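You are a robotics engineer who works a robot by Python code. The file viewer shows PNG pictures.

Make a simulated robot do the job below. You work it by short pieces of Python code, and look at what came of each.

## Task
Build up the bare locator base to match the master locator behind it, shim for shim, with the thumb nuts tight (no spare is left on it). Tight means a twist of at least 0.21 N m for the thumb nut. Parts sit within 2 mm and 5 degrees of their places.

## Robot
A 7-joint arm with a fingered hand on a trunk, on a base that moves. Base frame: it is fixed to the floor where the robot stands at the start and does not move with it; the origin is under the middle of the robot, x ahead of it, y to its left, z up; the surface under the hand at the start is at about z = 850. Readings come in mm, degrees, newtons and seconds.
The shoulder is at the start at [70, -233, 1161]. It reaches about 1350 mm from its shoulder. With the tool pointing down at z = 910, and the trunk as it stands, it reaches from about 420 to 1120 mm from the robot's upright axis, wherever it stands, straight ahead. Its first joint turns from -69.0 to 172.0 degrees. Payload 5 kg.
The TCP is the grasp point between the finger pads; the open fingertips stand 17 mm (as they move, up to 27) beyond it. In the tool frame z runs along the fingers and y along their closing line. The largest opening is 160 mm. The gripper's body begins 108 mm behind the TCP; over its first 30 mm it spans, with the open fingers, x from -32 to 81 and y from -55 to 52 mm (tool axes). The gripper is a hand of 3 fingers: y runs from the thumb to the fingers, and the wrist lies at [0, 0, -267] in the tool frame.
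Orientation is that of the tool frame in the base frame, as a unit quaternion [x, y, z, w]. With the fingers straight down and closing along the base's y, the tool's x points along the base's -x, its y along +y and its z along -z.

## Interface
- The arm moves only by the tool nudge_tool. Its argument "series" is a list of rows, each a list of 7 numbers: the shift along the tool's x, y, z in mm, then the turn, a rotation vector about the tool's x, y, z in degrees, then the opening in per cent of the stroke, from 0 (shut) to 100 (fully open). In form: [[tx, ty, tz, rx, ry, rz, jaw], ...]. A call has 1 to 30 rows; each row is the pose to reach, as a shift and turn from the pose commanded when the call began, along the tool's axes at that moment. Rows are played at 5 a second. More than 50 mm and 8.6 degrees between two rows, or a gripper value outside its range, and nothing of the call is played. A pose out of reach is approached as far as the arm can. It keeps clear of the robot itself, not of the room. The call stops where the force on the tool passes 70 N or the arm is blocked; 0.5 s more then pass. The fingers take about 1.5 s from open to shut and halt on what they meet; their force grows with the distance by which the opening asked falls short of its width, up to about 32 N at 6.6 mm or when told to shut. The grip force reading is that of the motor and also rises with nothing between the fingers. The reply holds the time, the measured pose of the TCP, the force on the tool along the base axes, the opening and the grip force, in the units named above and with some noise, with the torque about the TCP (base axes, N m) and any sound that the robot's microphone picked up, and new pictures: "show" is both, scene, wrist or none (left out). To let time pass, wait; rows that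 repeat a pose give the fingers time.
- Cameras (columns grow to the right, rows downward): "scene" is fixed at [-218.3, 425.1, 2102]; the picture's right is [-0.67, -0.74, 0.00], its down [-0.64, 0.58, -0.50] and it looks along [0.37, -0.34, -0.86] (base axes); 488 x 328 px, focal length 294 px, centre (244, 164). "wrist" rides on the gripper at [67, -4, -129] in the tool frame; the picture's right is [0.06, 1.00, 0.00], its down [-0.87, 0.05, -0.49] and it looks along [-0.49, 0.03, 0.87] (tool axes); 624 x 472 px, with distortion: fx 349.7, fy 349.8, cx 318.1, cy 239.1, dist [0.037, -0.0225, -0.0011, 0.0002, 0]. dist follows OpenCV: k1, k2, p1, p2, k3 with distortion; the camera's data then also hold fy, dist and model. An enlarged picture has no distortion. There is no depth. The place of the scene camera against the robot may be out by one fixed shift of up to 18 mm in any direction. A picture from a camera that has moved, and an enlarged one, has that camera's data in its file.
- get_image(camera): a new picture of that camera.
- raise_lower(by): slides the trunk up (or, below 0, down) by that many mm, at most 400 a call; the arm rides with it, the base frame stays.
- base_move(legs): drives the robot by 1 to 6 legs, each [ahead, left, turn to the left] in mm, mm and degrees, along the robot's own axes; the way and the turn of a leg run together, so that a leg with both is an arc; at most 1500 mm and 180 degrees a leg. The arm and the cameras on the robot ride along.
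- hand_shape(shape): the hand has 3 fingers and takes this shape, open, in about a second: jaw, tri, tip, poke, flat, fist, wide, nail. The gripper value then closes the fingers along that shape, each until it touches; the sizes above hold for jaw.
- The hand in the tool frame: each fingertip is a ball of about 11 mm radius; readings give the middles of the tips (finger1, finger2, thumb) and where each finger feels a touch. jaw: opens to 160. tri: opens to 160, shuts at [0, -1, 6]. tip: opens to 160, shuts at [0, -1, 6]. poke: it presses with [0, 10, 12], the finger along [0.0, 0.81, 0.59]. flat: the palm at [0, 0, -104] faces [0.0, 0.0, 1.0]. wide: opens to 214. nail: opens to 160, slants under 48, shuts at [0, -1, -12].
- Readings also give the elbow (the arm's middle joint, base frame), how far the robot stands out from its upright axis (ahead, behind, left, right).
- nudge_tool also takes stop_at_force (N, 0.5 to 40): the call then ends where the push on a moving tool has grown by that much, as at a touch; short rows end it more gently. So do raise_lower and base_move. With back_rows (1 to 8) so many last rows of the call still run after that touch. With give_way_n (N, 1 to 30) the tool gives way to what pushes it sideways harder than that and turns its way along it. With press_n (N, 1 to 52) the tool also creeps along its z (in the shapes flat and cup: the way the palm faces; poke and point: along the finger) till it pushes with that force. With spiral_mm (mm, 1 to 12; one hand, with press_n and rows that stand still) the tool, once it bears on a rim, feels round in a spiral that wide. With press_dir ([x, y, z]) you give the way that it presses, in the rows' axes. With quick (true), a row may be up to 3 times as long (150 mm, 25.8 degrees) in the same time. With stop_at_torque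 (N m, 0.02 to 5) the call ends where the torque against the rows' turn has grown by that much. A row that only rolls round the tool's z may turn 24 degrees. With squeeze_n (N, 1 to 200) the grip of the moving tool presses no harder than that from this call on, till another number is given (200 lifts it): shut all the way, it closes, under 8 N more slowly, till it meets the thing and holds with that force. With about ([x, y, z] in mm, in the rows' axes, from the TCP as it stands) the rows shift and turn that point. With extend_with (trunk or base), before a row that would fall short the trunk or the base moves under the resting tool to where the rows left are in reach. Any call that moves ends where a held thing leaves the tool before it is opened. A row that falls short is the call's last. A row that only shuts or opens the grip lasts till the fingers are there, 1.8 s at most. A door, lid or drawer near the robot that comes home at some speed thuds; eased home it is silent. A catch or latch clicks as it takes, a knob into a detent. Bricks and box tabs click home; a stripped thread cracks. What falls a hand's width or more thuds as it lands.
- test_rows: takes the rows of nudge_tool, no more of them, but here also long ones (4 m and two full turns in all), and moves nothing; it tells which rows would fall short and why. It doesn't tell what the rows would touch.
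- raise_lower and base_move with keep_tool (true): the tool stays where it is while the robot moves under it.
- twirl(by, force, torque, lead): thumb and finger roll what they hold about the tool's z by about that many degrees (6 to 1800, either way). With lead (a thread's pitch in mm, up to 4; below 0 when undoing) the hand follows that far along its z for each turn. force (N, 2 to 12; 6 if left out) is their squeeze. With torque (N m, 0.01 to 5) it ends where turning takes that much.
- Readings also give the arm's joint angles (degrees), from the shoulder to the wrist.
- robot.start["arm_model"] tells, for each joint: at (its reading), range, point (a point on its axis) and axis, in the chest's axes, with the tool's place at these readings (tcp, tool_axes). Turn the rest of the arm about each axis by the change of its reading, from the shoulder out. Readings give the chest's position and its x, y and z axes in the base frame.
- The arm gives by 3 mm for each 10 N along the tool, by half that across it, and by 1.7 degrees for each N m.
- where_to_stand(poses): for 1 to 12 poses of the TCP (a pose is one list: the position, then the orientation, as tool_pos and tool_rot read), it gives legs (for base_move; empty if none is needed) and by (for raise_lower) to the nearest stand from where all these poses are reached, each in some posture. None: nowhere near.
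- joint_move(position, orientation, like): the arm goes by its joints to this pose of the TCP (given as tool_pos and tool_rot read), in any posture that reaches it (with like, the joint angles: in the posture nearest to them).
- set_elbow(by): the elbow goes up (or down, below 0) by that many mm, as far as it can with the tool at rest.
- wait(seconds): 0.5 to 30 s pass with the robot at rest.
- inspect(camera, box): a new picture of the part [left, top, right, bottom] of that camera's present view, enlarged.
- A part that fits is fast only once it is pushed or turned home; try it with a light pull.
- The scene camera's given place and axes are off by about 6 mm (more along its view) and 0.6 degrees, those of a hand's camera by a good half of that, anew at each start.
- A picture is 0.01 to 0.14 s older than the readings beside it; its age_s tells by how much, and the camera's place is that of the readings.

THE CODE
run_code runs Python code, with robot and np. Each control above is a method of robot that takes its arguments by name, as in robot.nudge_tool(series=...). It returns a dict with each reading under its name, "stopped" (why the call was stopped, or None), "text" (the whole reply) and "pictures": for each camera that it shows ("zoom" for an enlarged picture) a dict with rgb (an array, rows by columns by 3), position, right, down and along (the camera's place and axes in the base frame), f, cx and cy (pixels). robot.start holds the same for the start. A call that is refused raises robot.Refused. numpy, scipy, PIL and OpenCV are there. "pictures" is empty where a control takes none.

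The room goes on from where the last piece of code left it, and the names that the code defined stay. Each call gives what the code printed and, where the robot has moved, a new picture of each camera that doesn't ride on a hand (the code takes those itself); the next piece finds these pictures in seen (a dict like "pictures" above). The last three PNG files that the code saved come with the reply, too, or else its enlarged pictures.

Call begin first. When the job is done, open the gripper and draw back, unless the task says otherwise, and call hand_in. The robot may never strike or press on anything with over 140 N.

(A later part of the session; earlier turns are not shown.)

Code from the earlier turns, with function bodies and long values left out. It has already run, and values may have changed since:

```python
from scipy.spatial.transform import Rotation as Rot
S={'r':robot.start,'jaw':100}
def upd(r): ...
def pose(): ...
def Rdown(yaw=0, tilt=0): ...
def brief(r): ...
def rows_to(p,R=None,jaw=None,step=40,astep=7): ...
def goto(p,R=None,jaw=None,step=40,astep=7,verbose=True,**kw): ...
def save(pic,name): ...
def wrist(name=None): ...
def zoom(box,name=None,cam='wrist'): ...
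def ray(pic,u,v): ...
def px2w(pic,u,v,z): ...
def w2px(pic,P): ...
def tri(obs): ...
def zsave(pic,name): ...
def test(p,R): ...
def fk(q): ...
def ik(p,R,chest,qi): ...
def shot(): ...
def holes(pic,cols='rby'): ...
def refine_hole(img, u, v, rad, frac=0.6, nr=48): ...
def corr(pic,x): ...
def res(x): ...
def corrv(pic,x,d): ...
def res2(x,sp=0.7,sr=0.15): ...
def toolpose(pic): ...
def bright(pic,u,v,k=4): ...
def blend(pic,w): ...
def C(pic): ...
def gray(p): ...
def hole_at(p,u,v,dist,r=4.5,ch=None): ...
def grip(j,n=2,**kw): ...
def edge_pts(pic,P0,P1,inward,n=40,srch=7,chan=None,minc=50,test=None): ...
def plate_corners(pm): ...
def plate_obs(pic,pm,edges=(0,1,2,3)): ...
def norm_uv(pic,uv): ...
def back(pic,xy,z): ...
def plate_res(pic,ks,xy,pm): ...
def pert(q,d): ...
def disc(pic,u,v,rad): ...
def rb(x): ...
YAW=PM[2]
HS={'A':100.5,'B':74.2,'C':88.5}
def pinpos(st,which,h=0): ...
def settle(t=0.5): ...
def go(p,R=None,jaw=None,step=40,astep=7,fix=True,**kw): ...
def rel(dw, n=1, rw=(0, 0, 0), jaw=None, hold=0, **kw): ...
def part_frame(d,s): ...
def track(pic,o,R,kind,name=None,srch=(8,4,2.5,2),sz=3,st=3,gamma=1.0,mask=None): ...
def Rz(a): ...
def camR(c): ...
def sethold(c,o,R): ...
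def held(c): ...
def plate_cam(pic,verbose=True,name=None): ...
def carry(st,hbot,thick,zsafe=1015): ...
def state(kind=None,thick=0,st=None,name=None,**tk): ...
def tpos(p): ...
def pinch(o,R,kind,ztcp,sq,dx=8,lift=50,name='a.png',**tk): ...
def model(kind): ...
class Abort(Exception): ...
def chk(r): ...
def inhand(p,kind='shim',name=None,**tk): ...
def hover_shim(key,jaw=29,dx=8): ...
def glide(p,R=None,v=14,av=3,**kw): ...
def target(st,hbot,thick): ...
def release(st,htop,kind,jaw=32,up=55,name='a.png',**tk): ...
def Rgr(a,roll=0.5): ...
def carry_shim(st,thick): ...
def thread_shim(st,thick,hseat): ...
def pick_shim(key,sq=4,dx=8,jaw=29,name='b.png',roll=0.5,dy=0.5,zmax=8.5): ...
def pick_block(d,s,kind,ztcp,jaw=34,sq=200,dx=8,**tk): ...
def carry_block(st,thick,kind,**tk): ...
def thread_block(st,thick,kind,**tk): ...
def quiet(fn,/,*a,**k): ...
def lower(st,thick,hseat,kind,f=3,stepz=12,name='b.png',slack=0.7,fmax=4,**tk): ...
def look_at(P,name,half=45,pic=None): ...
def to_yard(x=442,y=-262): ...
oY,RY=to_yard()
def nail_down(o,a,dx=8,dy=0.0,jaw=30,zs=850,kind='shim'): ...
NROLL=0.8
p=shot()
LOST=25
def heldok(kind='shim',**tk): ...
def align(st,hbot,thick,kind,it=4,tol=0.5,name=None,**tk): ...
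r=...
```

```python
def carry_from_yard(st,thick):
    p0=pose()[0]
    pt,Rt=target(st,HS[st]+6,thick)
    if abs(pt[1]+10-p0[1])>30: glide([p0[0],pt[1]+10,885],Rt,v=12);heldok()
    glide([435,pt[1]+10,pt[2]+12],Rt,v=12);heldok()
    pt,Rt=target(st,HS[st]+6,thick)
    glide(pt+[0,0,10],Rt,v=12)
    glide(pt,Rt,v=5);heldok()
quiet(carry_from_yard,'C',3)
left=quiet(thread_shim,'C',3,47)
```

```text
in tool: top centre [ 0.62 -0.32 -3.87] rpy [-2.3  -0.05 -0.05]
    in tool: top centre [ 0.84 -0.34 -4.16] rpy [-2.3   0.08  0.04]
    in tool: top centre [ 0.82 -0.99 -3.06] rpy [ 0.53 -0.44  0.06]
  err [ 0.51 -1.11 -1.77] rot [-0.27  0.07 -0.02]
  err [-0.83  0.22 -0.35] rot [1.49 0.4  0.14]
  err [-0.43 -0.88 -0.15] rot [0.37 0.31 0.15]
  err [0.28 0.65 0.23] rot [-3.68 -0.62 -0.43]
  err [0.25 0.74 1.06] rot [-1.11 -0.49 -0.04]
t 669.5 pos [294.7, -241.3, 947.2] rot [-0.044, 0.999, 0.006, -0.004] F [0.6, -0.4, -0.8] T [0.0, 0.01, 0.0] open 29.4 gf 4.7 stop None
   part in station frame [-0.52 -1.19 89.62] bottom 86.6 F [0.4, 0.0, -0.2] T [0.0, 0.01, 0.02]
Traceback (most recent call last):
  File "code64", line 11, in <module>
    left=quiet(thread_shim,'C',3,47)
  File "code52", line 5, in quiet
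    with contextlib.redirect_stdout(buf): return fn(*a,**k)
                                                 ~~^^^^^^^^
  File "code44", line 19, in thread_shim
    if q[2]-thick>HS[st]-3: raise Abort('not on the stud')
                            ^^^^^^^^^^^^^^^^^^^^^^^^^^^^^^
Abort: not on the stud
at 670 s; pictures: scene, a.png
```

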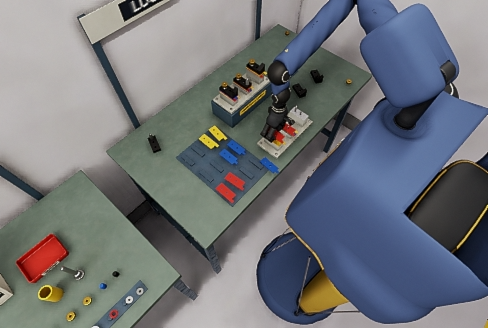

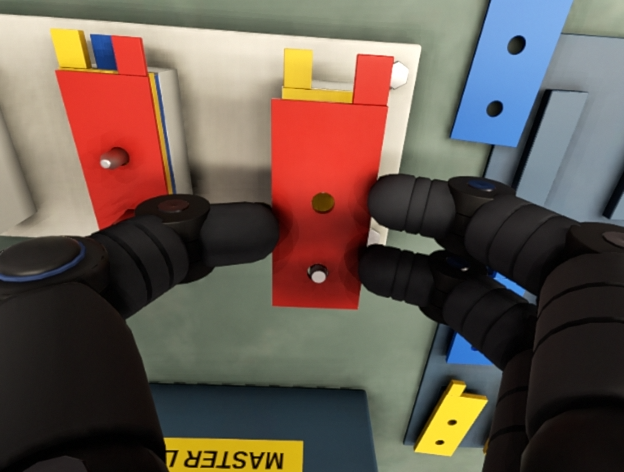

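```python
left=quiet(lower,'C',3,47,'shim',f=3,stepz=11,slack=1.5,fmax=2)
```

```text
off [-0.49 -1.2 ] left 39.5 F [0.1, -0.3, -0.9] open 29.4
   off [ 0.03 -0.45] left 30.2 F [-0.2, -1.1, -0.5] open 29.4
   off [0.12 0.53] left 13.8 F [0.4, 0.0, -0.7] open 29.9
   off [ 0.01 -0.11] left 3.3 F [-0.3, 0.2, 0.6] open 30.1
   off [0.42 0.32] left -0.8 F [-0.9, 0.2, 1.1] open 30.1
at 678 s; pictures: scene, b.png
```

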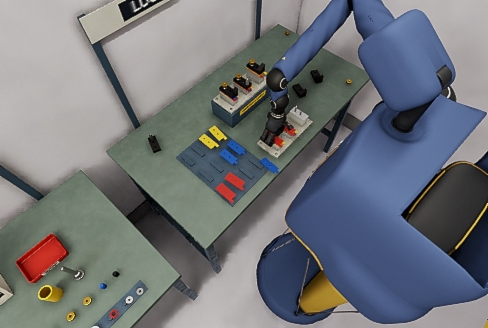

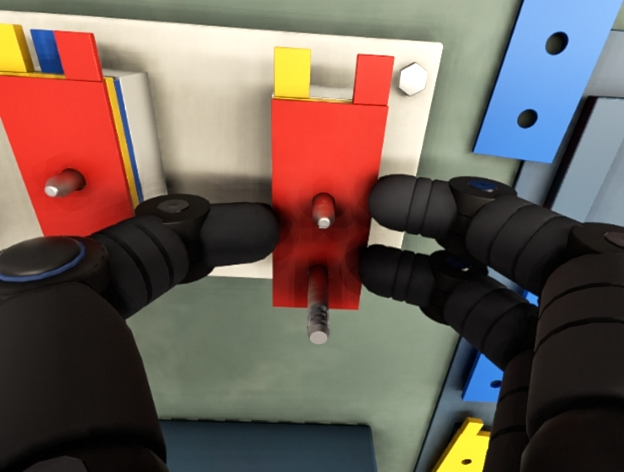

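```python
quiet(release,'C',50,'shim',jaw=30,up=70,name='c.png')
go([270,-150,990],Rdown(YAW,0),fix=False)
go([255,-146,925],Rdown(2,8),fix=False)
print(S['r']['joint angles'])
p=shot();c=C(p);save(p,'b.png')
oB,RB=track(c,[218.5,-144,856.5],Rz(2.1)*Rot.from_euler('x',7,degrees=True),'shim','a.png',st=10)
print([oB+RB.apply(v) for v in ([-37,-20,0],[-37,20,0],[53,-20,0],[53,20,0],[-55,0,0])])
```

```text
seated at [ 0.17  0.06 49.48] expected 50
[90.9, 26.9, -120.0, 127.0, -65.0, -8.9, 93.6]
track: inl 120/120 med 0.10  o [ 218.39 -144.62  856.65] rpy [ 7.84 -0.78  2.12]
[array([ 182.19, -165.79,  853.42]), array([ 180.65, -126.19,  858.87]), array([ 272.12, -162.46,  854.65]), array([ 270.58, -122.87,  860.1 ]), array([ 163.43, -146.66,  855.9 ])]
at 686 s; pictures: scene, c.png, b.png, a.png
```

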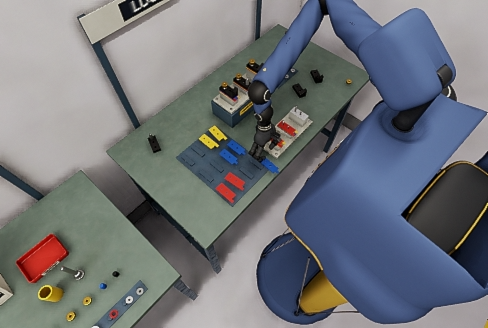

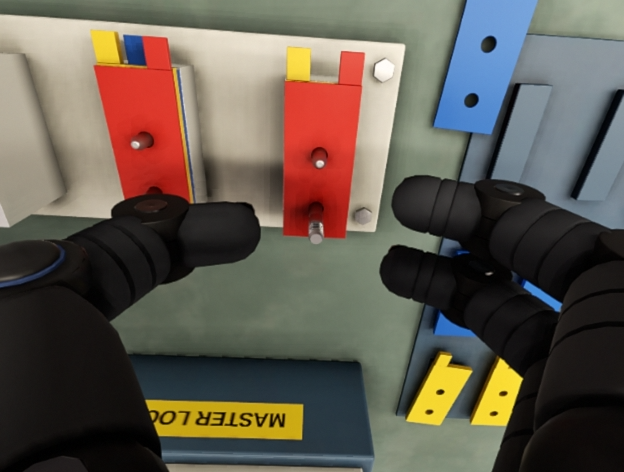

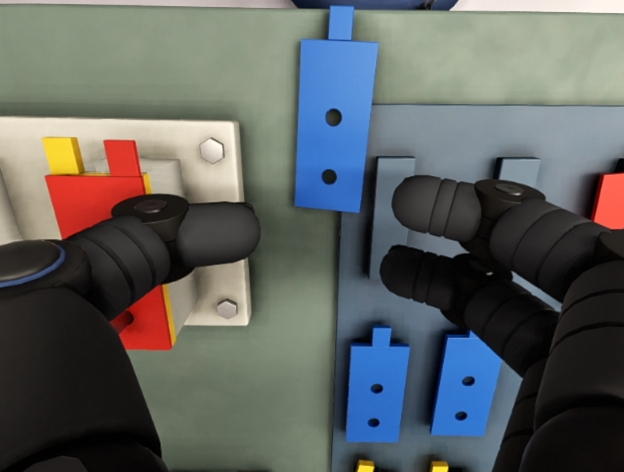

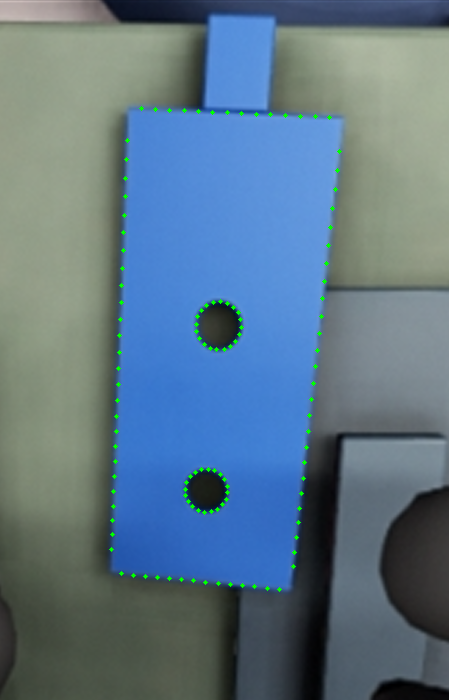

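```python
a=2.1;Rn=Rgr(a,5.8);cen=oB+Rz(a).apply([-11,0,0])
test([cen[0],cen[1],853],Rn)
grip(25,2)
go([cen[0],cen[1],900],Rn,fix=False)
go([cen[0],cen[1],872],Rn,stop_at_force=3,step=8)
print(S['r']['joint angles'])
for k in range(3):
    p=shot();c=C(p);oB,RB=track(c,oB,RB,'shim',st=3)
    tgt=oB+Rz(a).apply([-11,0,0]);tgt[2]=872;d=tgt-tpos(p);print(d)
    if np.linalg.norm(d[:2])<0.8: break
    rel(d,n=2)
save(p,'a.png')
```

```text
[np.float64(207.39656739219714), np.float64(-145.02601369088606), 853] -> every row is in reach
[82.7, 30.2, -122.9, 131.8, -58.8, -29.0, 91.5]
track: inl 118/120 med 0.10  o [ 218.25 -144.66  858.52] rpy [8.84 0.15 2.08]
[-0.28  0.83 -0.56]
track: inl 116/120 med 0.10  o [ 218.26 -144.05  857.82] rpy [9.03 0.21 2.1 ]
[ 0.44 -0.3   0.88]
at 693 s; pictures: scene, a.png
```

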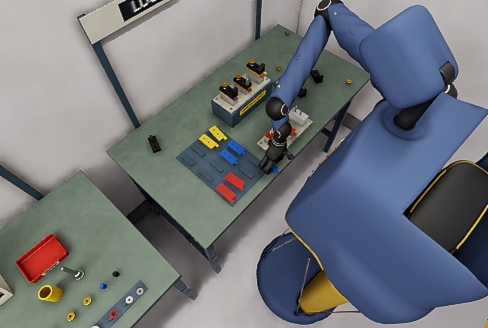

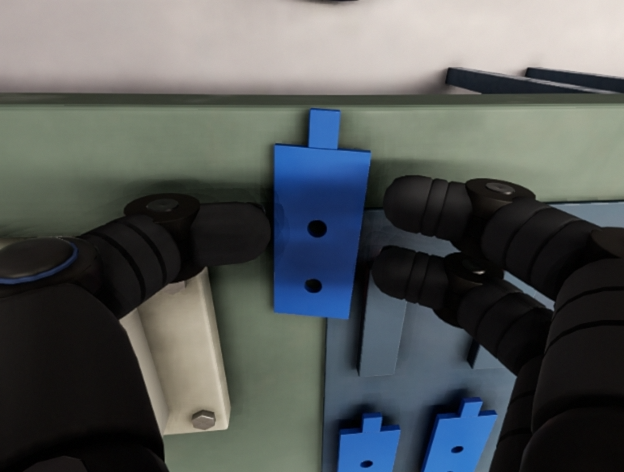

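```python
r=rel([0,0,-15],n=6,stop_at_force=2.5);chk(r);brief(r)
r=upd(robot.nudge_tool(series=[[0,0,0,0,0,0,S['jaw']]]*8,press_n=3));brief(r);print(r['fingertips'],r.get('touch'))
p1=shot();c=C(p1);o1,R1=track(c,oB,RB,'shim');sethold(c,o1,R1);q,rr=inhand(p1);save(p1,'a.png')
```

```text
t 694.8 pos [206.7, -144.3, 856.5] rot [-0.019, 0.999, 0.05, 0.0] F [-0.1, 0.3, 0.1] T [0.01, 0.01, -0.01] open 40.8 gf 0.1 stop None
t 696.7 pos [207.0, -144.2, 849.9] rot [-0.019, 0.999, 0.048, -0.001] F [0.5, -1.1, 3.7] T [-0.12, 0.0, 0.01] open 41.1 gf 0.0 stop None
[[15.0, 31.6, -12.4], [-15.0, 31.0, -12.9], [0.2, -32.5, -13.8]] [None, None, [0.6, -32.9, -2.0]]
track: inl 115/120 med 0.10  o [ 218.28 -144.76  856.73] rpy [9.21 0.09 2.13]
track: inl 115/120 med 0.10  o [ 218.28 -144.76  856.74] rpy [9.16 0.1  2.13]
    in tool: top centre [-18.88  -0.01  -6.13] rpy [ 3.6   0.07 -0.09] tips [[15.0, 31.6, -12.4], [-15.0, 31.0, -12.9], [0.2, -32.5, -13.8]] touch [None, None, [-0.1, -33.6, -2.3]] open 40.8 gf 0.0
at 697 s; pictures: scene, a.png
```

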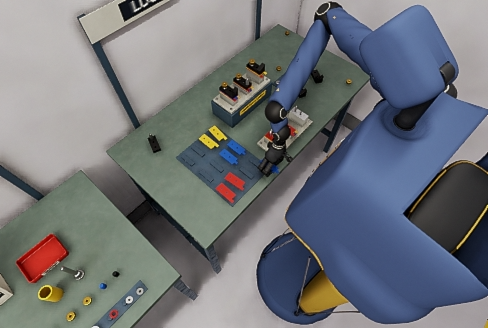

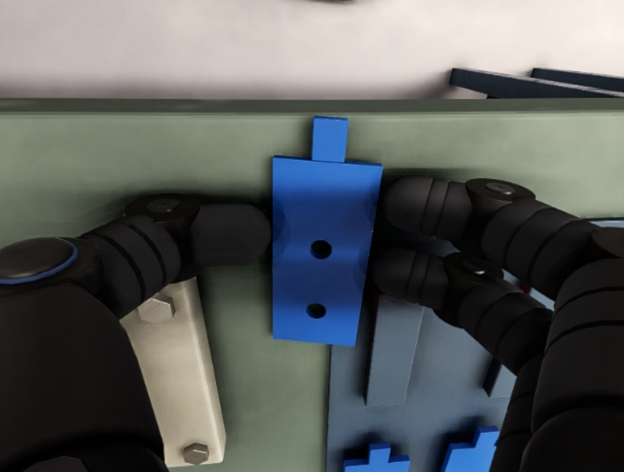

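```python
r=grip(0,n=3,squeeze_n=5,press_n=3);brief(r);print(r['fingertips'],r.get('touch'))
inhand(shot())
r=rel([0,0,8],n=3);chk(r);p=shot();inhand(p,'shim','a.png');save(p,'b.png');brief(S['r'])
```

```text
t 698.5 pos [207.1, -144.2, 849.9] rot [-0.019, 0.999, 0.05, -0.001] F [-0.3, -0.4, 2.6] T [-0.08, 0.01, 0.0] open 33.4 gf 5.4 stop None
[[15.1, 27.2, -12.7], [-14.3, 26.9, -12.5], [-1.1, -28.7, -12.6]] [[15.6, 19.1, -7.5], [-15.2, 19.3, -7.0], [-0.1, -23.1, -2.1]]
track: inl 103/120 med 0.10  o [ 218.32 -145.08  856.64] rpy [9.12 0.08 2.15]
    in tool: top centre [-18.82  -0.35  -6.11] rpy [ 3.4   0.05 -0.08] tips [[15.1, 27.2, -12.7], [-14.3, 26.9, -12.5], [-1.1, -28.7, -12.6]] touch [[15.1, 19.1, -7.5], [-15.3, 18.6, -7.1], [-0.1, -23.1, -1.5]] open 33.4 gf 5.2
track: inl 101/120 med 0.10  o [ 216.74 -144.13  863.16] rpy [3.49 0.42 2.22]
    in tool: top centre [-18.86   0.65  -4.36] rpy [-2.31  0.44 -0.01] tips [[15.2, 26.2, -11.6], [-15.4, 25.5, -11.4], [0.2, -27.7, -13.8]] touch [[16.0, 19.7, -1.4], [-15.0, 19.7, -1.2], [-0.5, -20.0, -1.6]] open 31.7 gf 4.6
t 700.6 pos [205.4, -144.8, 858.5] rot [-0.019, 0.999, 0.051, -0.001] F [-0.6, -0.4, -1.2] T [0.01, 0.02, 0.01] open 31.7 gf 4.6 stop None
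at 701 s; pictures: scene, a.png, b.png
```

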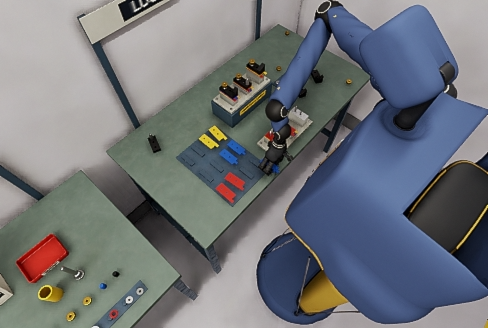

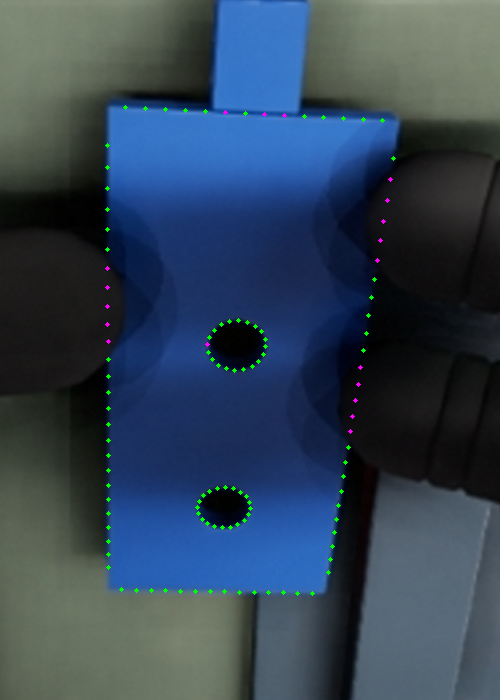

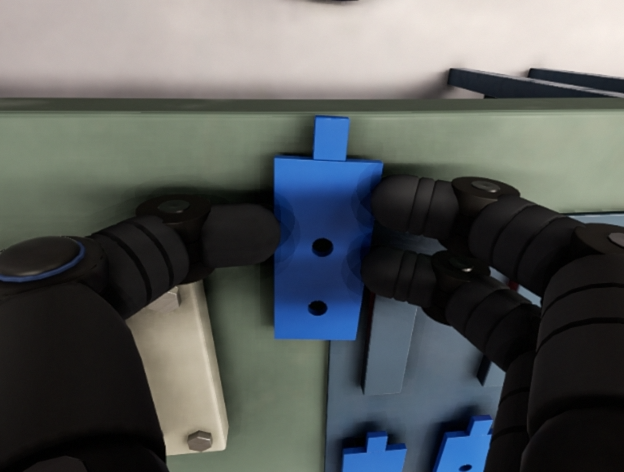

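```python
glide([207,-143,882],Rgr(2.1,3),v=5);quiet(heldok)
pt,Rt=target('C',HS['C']+6,4);print(pt)
glide([230,-118,884],Rt,v=8)
glide([300,-115,884],Rt,v=10);q,rr=quiet(heldok);print(S['r']['touch'])
assert abs(rr[1])<4 and q[2]<-2
glide([300,-115,pt[2]+12],Rt,v=12);q,rr=quiet(heldok)
assert abs(rr[1])<4 and q[2]<-2
pt,Rt=target('C',HS['C']+6,4)
glide(pt+[0,0,10],Rt,v=12)
glide(pt,Rt,v=5);quiet(heldok)
def thread_shim(st,thick,hseat,**kw):
    p,c,err=align(st,HS[st]+3,thick,'shim',it=3,tol=0.6)
    r=rel([0,0,-9],n=8,stop_at_force=2.5);brief(r);chk(r)
    q,p=state('shim',thick,st);save(p,'a.png')
    if q[2]-thick>HS[st]-2: raise Abort('not on the stud')
    return lower(st,thick,hseat,'shim',**kw)
left=quiet(thread_shim,'C',4,49.5,stepz=11,slack=1.5,fmax=2)
```

```text
in tool: top centre [-19.04   0.6   -3.99] rpy [-2.41  0.2  -0.02]
[ 274.82 -243.73  958.4 ]
    in tool: top centre [-19.02  -0.14  -3.26] rpy [-0.48  0.27 -0.03]
[[16.1, 19.2, -2.1], [-15.4, 19.0, -1.8], [-0.5, -20.9, -1.1]]
    in tool: top centre [-19.24   0.28  -3.14] rpy [-1.96  0.15  0.  ]
    in tool: top centre [-19.23  -0.13  -3.13] rpy [-2.16 -0.55 -0.07]
  err [ 0.23 -0.54 -2.87] rot [-0.11  1.2   0.14]
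  err [-0.54 -0.34  0.27] rot [-0.91 -0.64  0.06]
  err [-0.21 -0.09  0.84] rot [-0.18 -0.39  0.03]
t 724.4 pos [275.8, -243.3, 947.6] rot [-0.042, 0.999, 0.011, -0.002] F [1.2, 0.3, -0.5] T [0.0, 0.0, 0.0] open 30.3 gf 4.8 stop None
   part in station frame [-0.37  0.   85.2 ] bottom 81.2 F [1.7, -1.0, -0.3] T [-0.01, 0.03, 0.01]
   off [-0.37 -0.02] left 31.6 F [1.8, 0.7, 0.1] open 30.3
   off [-0.19  0.44] left 22.7 F [1.6, 0.3, -0.2] open 30.3
   off [0.29 0.63] left 11.0 F [0.2, -0.7, 0.0] open 31.0
   off [-0.15  0.69] left -0.9 F [0.7, -0.4, 0.6] open 31.1
at 731 s; pictures: scene, a.png, b.png
```

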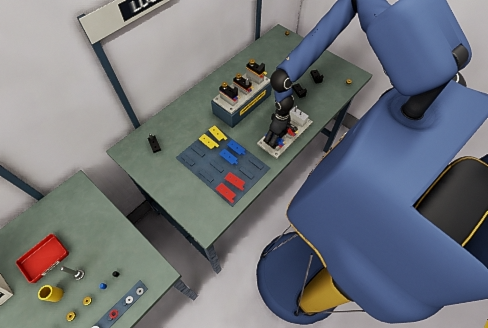

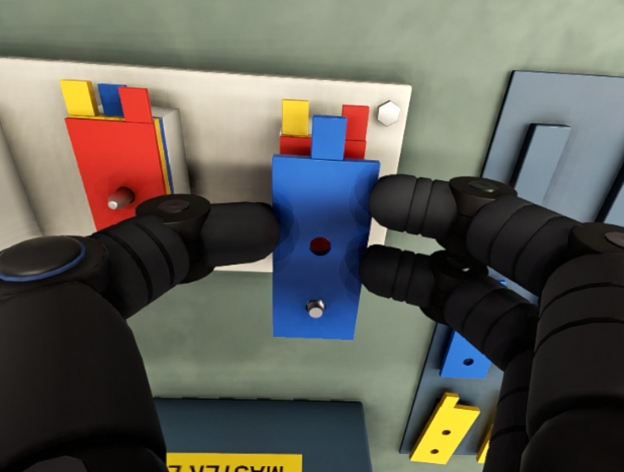

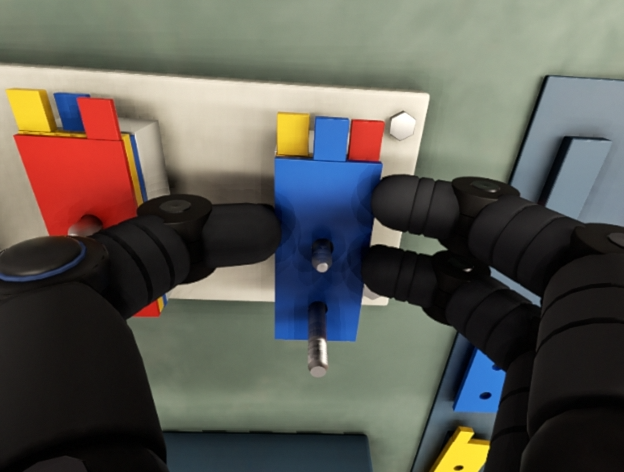

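```python
quiet(release,'C',53.5,'shim',jaw=30,up=70,name='c.png')
go([300,-120,1000],Rgr(YAW),fix=False)
r=upd(robot.hand_shape(shape='jaw'));S['jaw']=100;grip(29,2)
go([265,105,960],Rgr(YAW),fix=False)
q,rr=quiet(pick_shim,'r3',dy=0.5,roll=-0.8,zmax=9,name='d.png')
glide([pose()[0][0],pose()[0][1],888],v=5);quiet(heldok)
```

```text
seated at [-0.25  0.2  52.59] expected 53.5
  off [0.44 0.74 1.93]
  off [ 0.25 -0.42 -1.  ]
t 755.5 pos [258.8, 106.6, 872.0] rot [-0.042, 0.999, -0.01, 0.001] F [-0.6, -0.8, 6.5] T [-0.22, 0.05, -0.03] open 46.5 gf 0.1 stop None
[None, None, [0.9, -40.6, 17.7]]
    in tool: top centre [-0.77 -0.34  6.22] rpy [ 1.4   0.04 -0.38]
t 757.2 pos [258.9, 106.5, 871.9] rot [-0.047, 0.999, -0.009, 0.0] F [-1.3, 2.0, 2.7] T [-0.01, -0.02, 0.01] open 36.4 gf 3.4 stop None
    in tool: top centre [-0.41  0.66  6.86] rpy [ 2.19  0.86 -0.76]
    in tool: top centre [-0.44  0.64  6.97] rpy [ 2.01  0.94 -0.86]
at 761 s; pictures: scene, c.png, d.png
```

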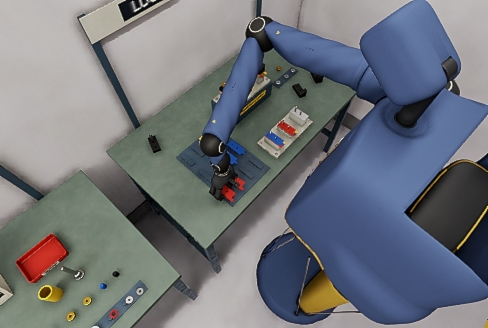

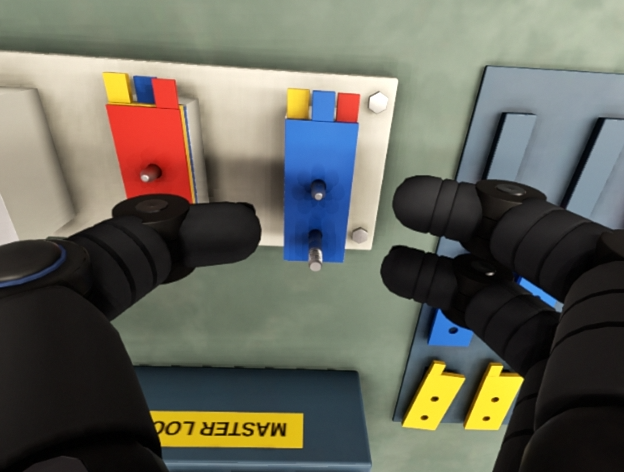

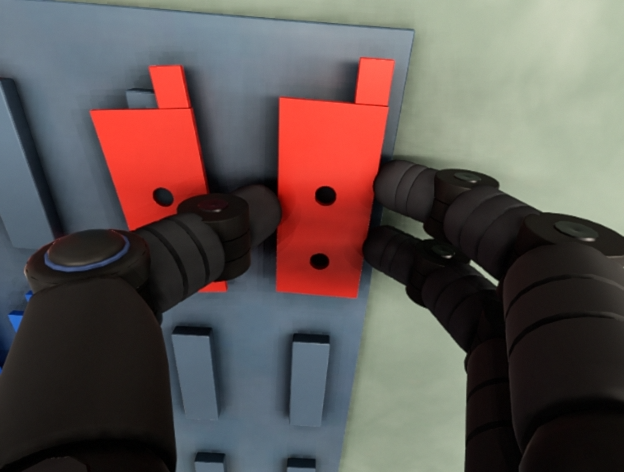

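```python
glide([430,90,891],Rgr(YAW,-0.8),v=12);quiet(heldok)
glide([442,-160,891],Rgr(YAW,-0.8),v=12);quiet(heldok)
def set_yard(x,y):
    glide([x,y,886],Rgr(YAW,0),v=12);quiet(heldok)
    r=rel([0,0,-20],n=8,stop_at_force=2.5);brief(r)
    p=shot();q,rr=quiet(inhand,p);o,R=held(C(p))
    r=grip(31,n=2);r=rel([0,0,50],n=4);p=shot()
    o,R=track(C(p),[o[0],o[1],853.5],Rz(R.as_euler('xyz',degrees=True)[2]),'shim');save(p,'b.png')
    return o,R
oY,RY=set_yard(452,-400)
r=upd(robot.hand_shape(shape='nail'));S['jaw']=100;grip(28,3)
quiet(nail_down,oY,RY.as_euler('xyz',degrees=True)[2],dy=-1,jaw=28)
```

```text
in tool: top centre [-0.31  0.6   6.75] rpy [ 2.57  0.91 -0.82]
    in tool: top centre [-0.39  0.59  7.02] rpy [ 1.8   0.89 -0.89]
    in tool: top centre [-0.48  0.52  7.22] rpy [ 2.55  0.95 -0.98]
t 780.5 pos [452.9, -399.3, 870.1] rot [-0.043, 0.999, -0.001, 0.002] F [0.4, -0.5, -1.3] T [-0.05, 0.0, -0.03] open 35.4 gf 4.2 stop stopped in row 8: the force on the tool changed by as much as was asked; the commanded pose now lies on the row's line, as far along as the tool got
    in tool: top centre [-0.5   0.33  7.26] rpy [ 3.19  0.53 -1.05]
track: inl 118/120 med 0.10  o [ 444.57 -401.04  854.01] rpy [-0.54  0.17  4.11]
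  off [ 0.91  0.94 -0.63]
  off [ 0.06  0.54 -0.35]
t 797.1 pos [452.1, -400.2, 847.7] rot [-0.037, 0.999, 0.004, 0.002] F [-0.9, -0.3, 2.9] T [0.0, 0.04, -0.01] open 43.3 gf 0.0 stop None
[[15.0, 33.1, -12.4], [-14.4, 31.2, -11.9], [-0.1, -33.8, -13.5]] [[15.8, 26.9, -1.4], None, [-0.3, -34.1, -2.4]]
    in tool: top centre [-0.17 -0.59 -4.54] rpy [-0.67  0.28 -0.28]
at 798 s; pictures: scene, b.png, a.png
```

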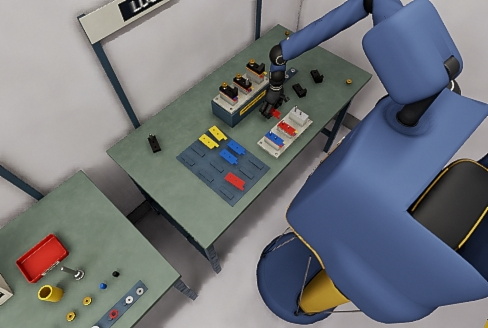

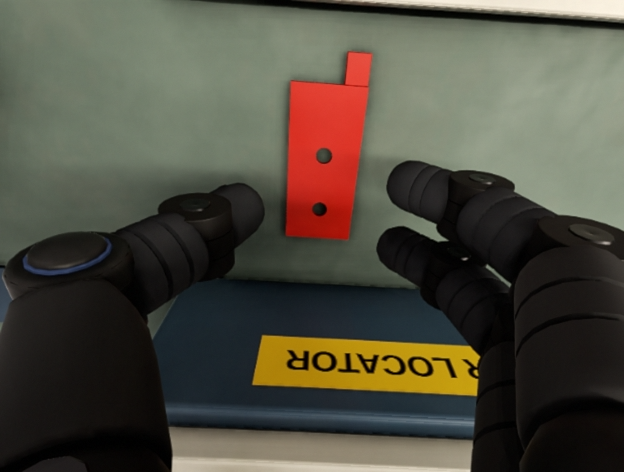

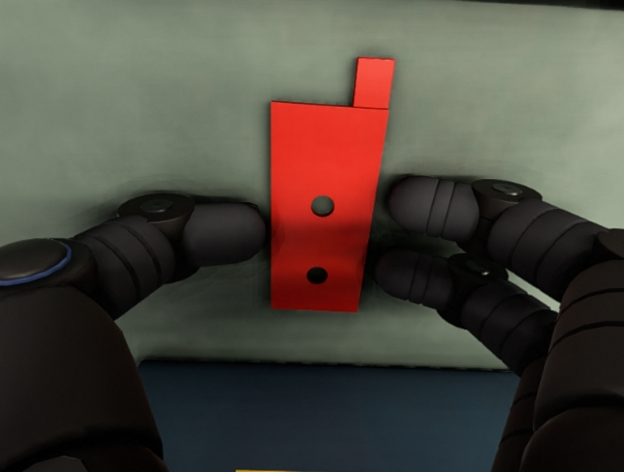

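```python
r=grip(0,n=3,squeeze_n=5,press_n=3);brief(r)
r=rel([0,0,12],n=2);chk(r);q,rr=quiet(heldok);print(S['r']['touch'])
assert q[2]<-2.5 and abs(rr[1])<3
glide(pose()[0]+[0,0,22],v=8);q,rr=quiet(heldok)
assert q[2]<-2.5 and abs(rr[1])<3
quiet(carry_from_yard,'A',3)
left=quiet(thread_shim,'A',3,57,stepz=11,slack=1.5,fmax=2)
```

```text
t 798.7 pos [452.6, -399.2, 848.5] rot [-0.038, 0.999, 0.004, 0.001] F [-0.8, 0.1, 3.3] T [0.04, -0.03, -0.01] open 33.2 gf 5.5 stop None
    in tool: top centre [ 0.24  0.09 -3.94] rpy [-1.61  0.21 -0.1 ]
[[14.8, 19.4, -1.4], [-14.7, 19.6, -2.6], [-0.2, -20.9, -2.0]]
    in tool: top centre [ 0.25  0.08 -3.91] rpy [-1.83  0.14 -0.14]
    in tool: top centre [ 0.22  0.08 -3.79] rpy [-1.9   0.06 -0.09]
    in tool: top centre [ 0.24 -0.35 -3.64] rpy [-0.39 -0.78 -0.15]
    in tool: top centre [ 0.44 -0.34 -3.49] rpy [-0.66 -0.81 -0.12]
  err [-1.23 -0.17 -2.38] rot [ 0.67  0.48 -0.31]
  err [-1.21  0.24 -0.07] rot [0.88 0.19 0.14]
  err [-0.44 -0.45  0.17] rot [0.11 0.18 0.15]
  err [-0.29 -0.32  0.18] rot [0.14 0.23 0.15]
t 820.9 pos [311.1, -439.2, 959.4] rot [-0.042, 0.999, 0.013, -0.011] F [0.7, 0.2, -0.5] T [-0.01, -0.01, 0.0] open 30.6 gf 5.1 stop None
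   part in station frame [ 0.03  0.93 96.86] bottom 93.9 F [0.4, -0.8, -0.3] T [-0.01, 0.0, 0.01]
   off [-0.07  0.94] left 37.1 F [-0.1, -0.9, -0.3] open 30.6
   off [-0.59 -0.78] left 26.5 F [-0.6, 0.8, -0.2] open 30.6
   off [-0.31 -0.54] left 15.5 F [0.4, 0.4, -0.3] open 30.4
   off [ 0.68 -0.06] left 4.7 F [-0.7, 0.0, -0.7] open 30.4
!! stopped in row 2: the force on the tool changed by as much as was asked; the commanded pose now lies on the row's line, as far along as the tool got []
   off [ 0.2  -0.29] left 0.1 F [1.0, 0.1, -0.3] open 30.5
at 829 s; pictures: scene, a.png, b.png
```

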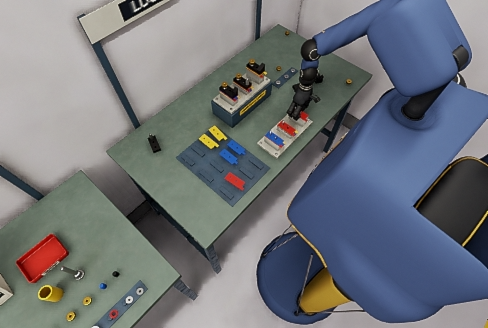

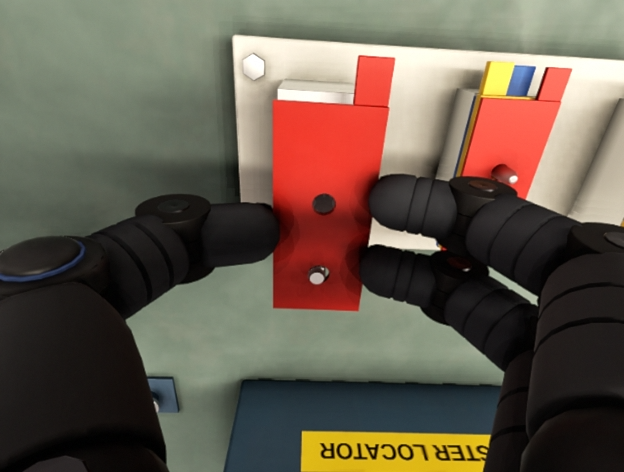

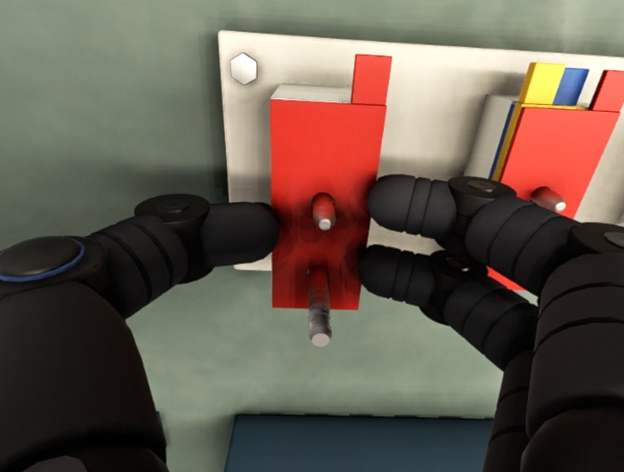

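```python
quiet(release,'A',60,'shim',jaw=30,up=70,name='c.png')
go([400,-100,1005],Rgr(YAW),fix=False)
r=upd(robot.hand_shape(shape='jaw'));S['jaw']=100;grip(29,2)
go([525,-10,980],Rgr(YAW),fix=False)
q,rr=quiet(pick_shim,'y1',dy=1.0,name='d.png')
assert q[2]<6.5
quiet(carry_shim,'A',5)
left=quiet(thread_shim,'A',5,60)
```

```text
seated at [-0.09 -0.32 61.82] expected 60
  off [ 1.4  -0.51 -0.91]
  off [-0.19 -0.35  0.97]
t 855.0 pos [530.1, -9.2, 874.0] rot [-0.044, 0.999, 0.004, -0.002] F [-1.5, 0.1, 3.9] T [-0.11, 0.02, -0.06] open 46.2 gf 0.0 stop None
[None, [-18.7, 32.5, 18.8], [-2.7, -38.8, 18.2]]
    in tool: top centre [ 0.   -0.36  5.16] rpy [-0.33 -0.08 -0.12]
t 856.5 pos [530.4, -9.5, 874.1] rot [-0.044, 0.999, 0.003, -0.002] F [1.2, -1.2, 4.6] T [-0.1, -0.02, 0.01] open 37.2 gf 4.5 stop None
    in tool: top centre [ 0.34 -0.22  5.27] rpy [-0.08 -0.39  0.  ]
    in tool: top centre [ 0.3  -0.21  5.39] rpy [-0.08 -0.45 -0.02]
    in tool: top centre [ 0.24 -0.19  5.52] rpy [-0.2  -0.53 -0.  ]
    in tool: top centre [ 0.13 -0.2   5.61] rpy [-0.08 -0.49  0.01]
    in tool: top centre [ 0.32 -0.18  5.39] rpy [-0.52 -0.5   0.  ]
    in tool: top centre [ 0.06 -0.2   5.91] rpy [ 0.31 -0.75  0.07]
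  err [ 0.2  -0.37 -1.58] rot [-0.22  0.37 -0.24]
  err [-0.03 -0.06 -1.21] rot [-0.18  0.38 -0.24]
t 884.5 pos [310.7, -441.5, 971.1] rot [-0.045, 0.999, -0.001, -0.003] F [0.5, 0.7, 0.0] T [-0.04, 0.03, -0.01] open 36.5 gf 4.1 stop None
   part in station frame [ -0.52   0.22 100.98] bottom 96.0 F [0.2, 1.0, -0.5] T [0.04, -0.02, -0.03]
   off [-0.46  0.32] left 36.1 F [0.7, 0.4, -0.7] open 36.5
   off [-0.17  0.38] left 23.1 F [0.3, 1.1, -0.7] open 36.5
   off [ 0.31 -0.18] left 10.7 F [-0.3, -0.2, 0.3] open 36.5
   off [0.62 0.02] left -0.1 F [-0.2, -0.6, 0.6] open 36.5
at 892 s; pictures: scene, d.png, a.png, b.png
```

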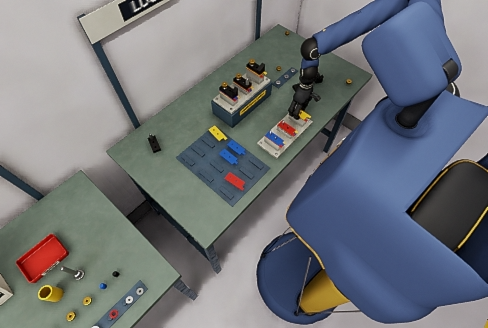

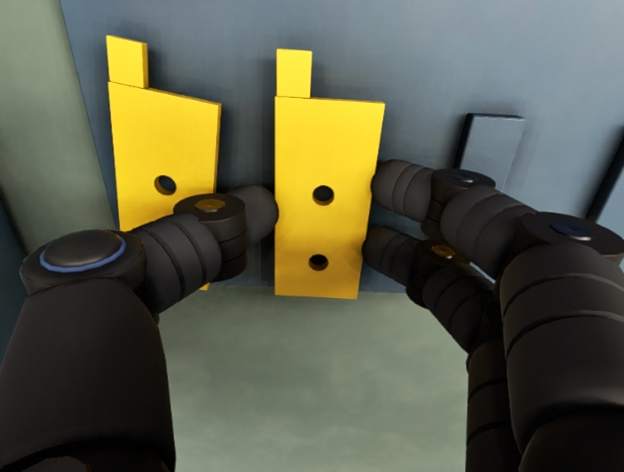

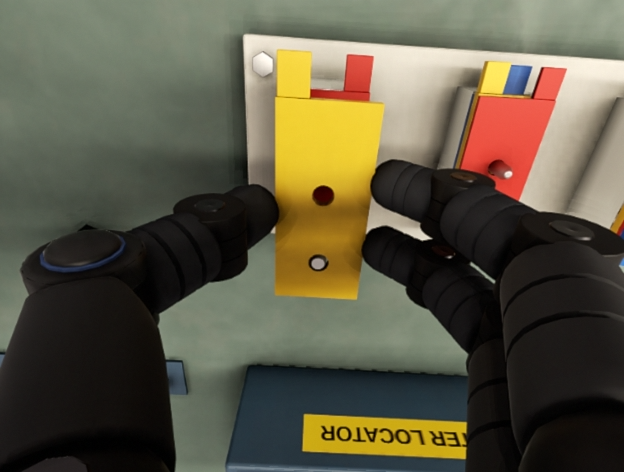

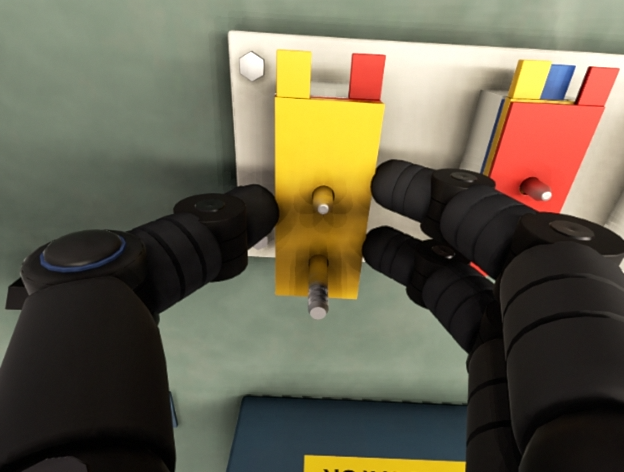

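```python
quiet(release,'A',65,'shim',up=70,name='c.png')
go([400,-100,1020],Rdown(0),fix=False,jaw=36)
go([580,150,990],Rdown(0),fix=False)
print(S['r']['joint angles'],S['r']['chest position'])
pa=shot();save(pa,'a.png')
go([590,200,950],Rdown(-15),fix=False)
pb=shot();save(pb,'b.png');print(S['r']['joint angles'])
test([700,180,870],Rdown(-25))
```

```text
seated at [ 0.25  0.11 66.08] expected 65
[91.8, -4.0, -111.4, 72.0, -70.0, 7.9, 76.8] [-207.9, -60.6, 1489.9]
[86.8, -9.9, -110.5, 60.7, -70.7, 6.5, 86.9]
[700, 180, 870] -> every row is in reach
at 906 s; pictures: scene, c.png, a.png, b.png
```

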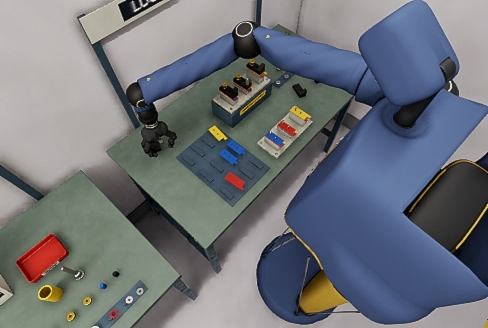

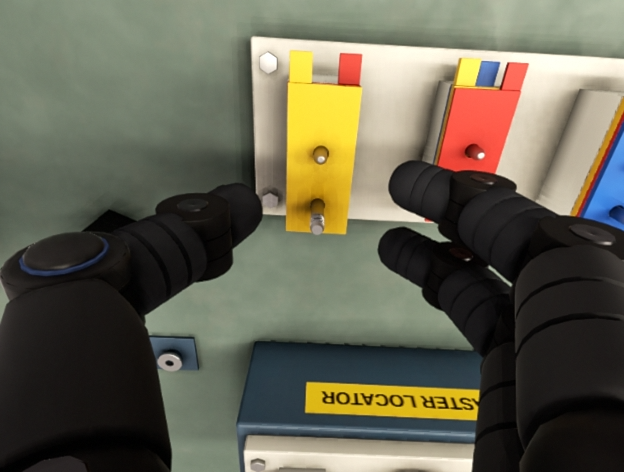

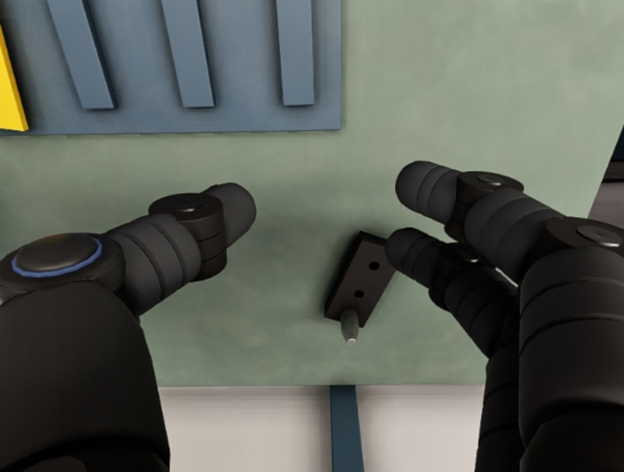

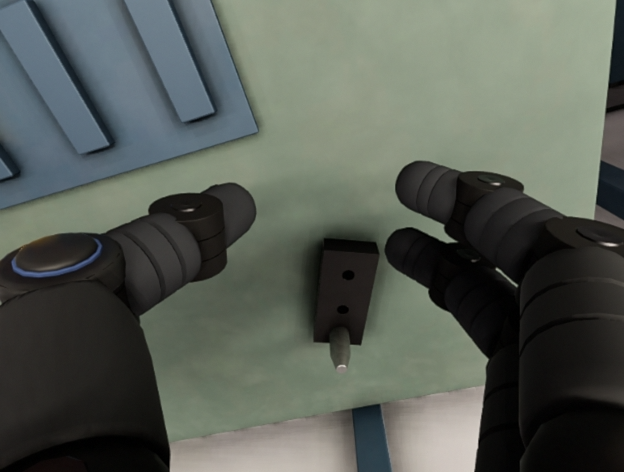

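```python
Ps,e1=tri([(C(pa),374,265),(C(pb),348,275)]);Pd,e2=tri([(C(pa),358,294),(C(pb),343,309)]);print(Ps,Pd,e1,e2)
Ps=px2w(C(pb),348,275,868);Pd=px2w(C(pb),343,309,868);o,a=part_frame(Pd,Ps);print(o,a,np.linalg.norm(Ps-Pd))
o,R=track(C(pb),o,Rz(a),'head','a.png',gamma=0.5,sz=1,st=0.5);a=R.as_euler('xyz',degrees=True)[2]%360
oP,aP=o,a
cen=o+Rz(a).apply([8,0,0]);print(cen,a)
go([600,170,1000],Rdown(60),fix=False)
go([620,170,1000],Rdown(a),fix=False);print(S['r']['joint angles'])
test([cen[0],cen[1],930],Rdown(a));test([cen[0],cen[1],869],Rdown(a))
```

```text
[677.65 201.89 869.37] [713.1  192.73 864.63] [0.17, 0.17] [0.07, 0.07]
[710.34 192.93 868.  ] 164.17057532171896 32.52691744422779
track: inl 81/106 med 0.19  o [710.06 192.35 867.89] rpy [ -0.06  -0.16 163.64]
[702.38 194.6  867.89] 163.63742314629417
[96.6, -10.4, -123.2, 64.2, -60.8, 20.1, -85.9]
[np.float64(702.3828328035095), np.float64(194.59967071632047), 930] -> every row is in reach
[np.float64(702.3828328035095), np.float64(194.59967071632047), 869] -> would fall short: row 1 (row 1: joint 2 at its end (1 is at the shoulder); short by 23.0 mm and 0.0 degrees; the last pose is in reach with the trunk moved by -150.0 mm; with extend_with the robot looks for a place from which the rows are in reach)
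at 913 s; pictures: scene, a.png
```

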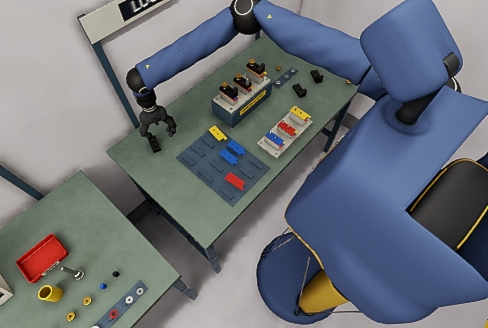

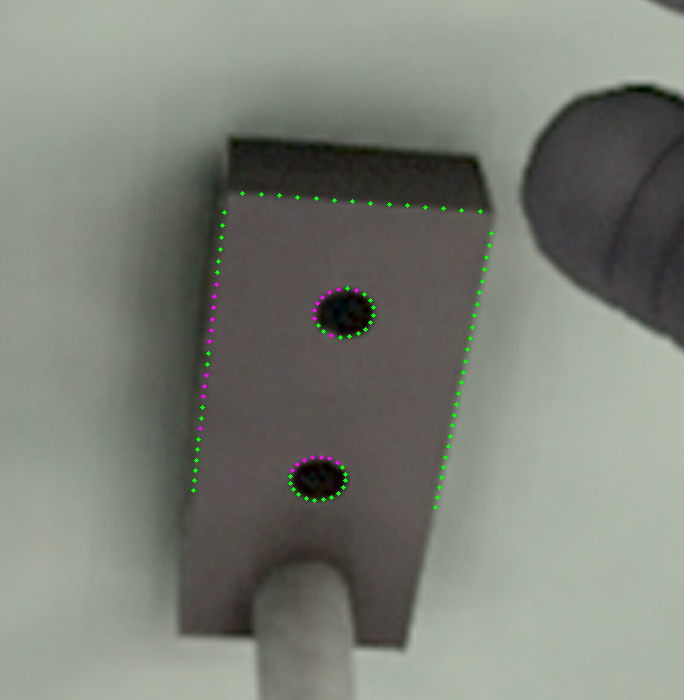

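```python
r=upd(robot.raise_lower(by=-150,keep_tool=True));brief(r);print(r['joint angles'],r['elbow'],r['chest position']);settle()
test([cen[0],cen[1],869],Rdown(a))
go([cen[0],cen[1],990],Rdown(a),fix=False,jaw=35,step=20)
go([cen[0],cen[1],925],Rdown(a),step=15);print(S['r']['joint angles'],S['r']['elbow'])
p=shot();save(p,'b.png');o,R=track(C(p),oP,Rz(aP),'head','a.png',gamma=0.5,sz=1,st=0.5)
```

```text
t 915.8 pos [619.9, 170.2, 1002.2] rot [0.99, -0.143, 0.0, -0.001] F [0.1, -1.1, -0.5] T [0.0, 0.01, 0.02] open 56.7 gf 0.2 stop None
[106.6, -8.4, -118.1, 68.4, -66.9, 26.0, -85.7] [387.7, -178.9, 1490.0] [-208.1, -59.9, 1348.8]
[np.float64(702.3828328035095), np.float64(194.59967071632047), 869] -> every row is in reach
[98.2, -18.5, -128.2, 43.6, -64.9, 34.0, -96.6] [376.4, -87.5, 1403.5]
track: inl 84/106 med 0.21  o [710.01 192.4  866.3 ] rpy [  0.3   -1.26 163.59]
at 923 s; pictures: scene, b.png, a.png
```

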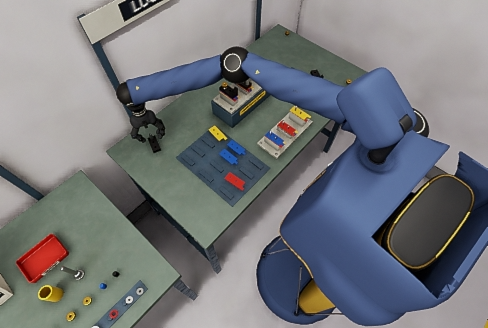

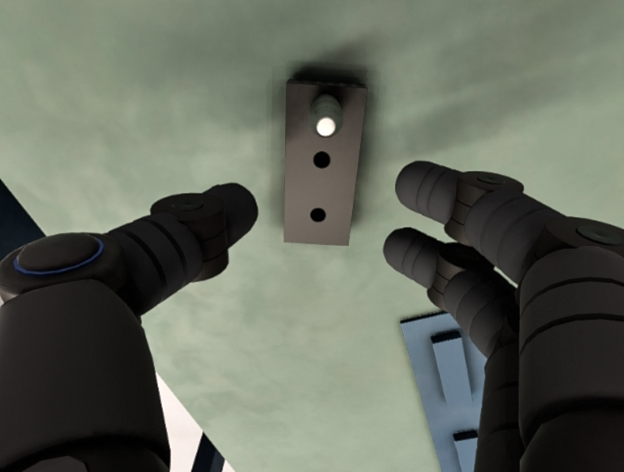

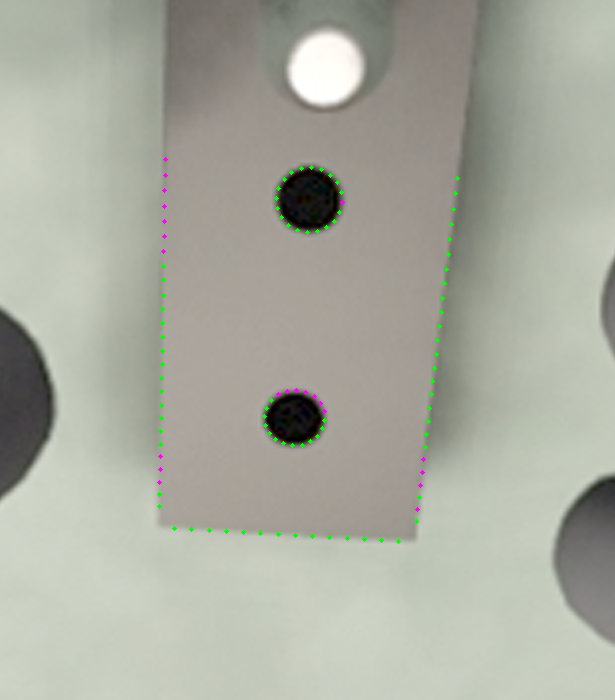

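```python
o,R=track(C(p),oP,Rz(aP),'riser',sz=1,st=1)
a=R.as_euler('xyz',degrees=True)[2];cen=o+Rz(a).apply([6,0.3,0])
r=go([cen[0],cen[1],885],Rdown(a),stop_at_force=5,step=12)
p1=shot();o,R=track(C(p1),o,Rz(a),'riser',sz=1,st=1)
tgt=o+Rz(a).apply([6,0.3,0]);tgt[2]=870;d=tgt-tpos(p1);print(d)
r=rel(d,n=6,stop_at_force=4);chk(r)
p1=shot();c=C(p1);o1,R1=track(c,o,Rz(a),'riser');brief(S['r']);sethold(c,o1,R1);q,rr=inhand(p1,'riser')
assert abs(q[1])<3 and q[2]<4.5
r=grip(0,n=3,squeeze_n=200);brief(r)
r=rel([0,0,15],n=4);chk(r);p=shot();brief(S['r']);q,rr=inhand(p,'riser','a.png');save(p,'b.png')
```

```text
track: inl 109/120 med 0.11  o [710.46 192.4  867.63] rpy [  0.36  -0.72 163.75]
track: inl 105/120 med 0.19  o [710.27 192.62 867.46] rpy [  0.02  -0.58 163.6 ]
[  0.43  -1.02 -15.06]
track: inl 105/120 med 0.19  o [710.54 192.64 867.17] rpy [  0.02  -0.58 163.53]
t 929.2 pos [705.3, 194.6, 868.7] rot [0.99, -0.142, 0.0, 0.001] F [0.1, -0.1, 1.3] T [-0.06, -0.01, 0.01] open 55.8 gf 0.0 stop None
track: inl 103/120 med 0.20  o [710.53 192.65 867.14] rpy [  0.04  -0.6  163.53]
    in tool: top centre [-2.17  0.52  1.48] rpy [-0.06 -0.61 -0.07] tips [[15.8, 39.1, 6.7], [-15.5, 38.7, 6.7], [0.5, -40.1, 5.2]] touch [[15.9, 39.2, 19.1], None, None] open 55.8 gf 0.0
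t 931.2 pos [705.7, 193.5, 868.3] rot [0.99, -0.142, 0.0, 0.001] F [1.5, 0.4, -0.1] T [-0.05, -0.05, 0.03] open 35.5 gf 32.1 stop None
t 932.8 pos [703.1, 193.3, 884.5] rot [0.99, -0.142, -0.001, 0.0] F [-0.9, 0.6, -5.4] T [-0.01, -0.02, -0.03] open 35.5 gf 32.1 stop None
track: inl 102/120 med 0.11  o [709.55 191.69 883.69] rpy [ -0.46  -0.45 163.56]
    in tool: top centre [-1.96  0.96  0.58] rpy [-0.42 -0.37 -0.09] tips [[14.9, 28.1, 5.1], [-15.0, 27.9, 5.7], [-0.3, -27.8, 3.4]] touch [[15.8, 19.5, 6.8], [-15.4, 20.0, 7.1], [0.5, -20.1, 4.3]] open 35.5 gf 32.1
at 933 s; pictures: scene, a.png, b.png
```

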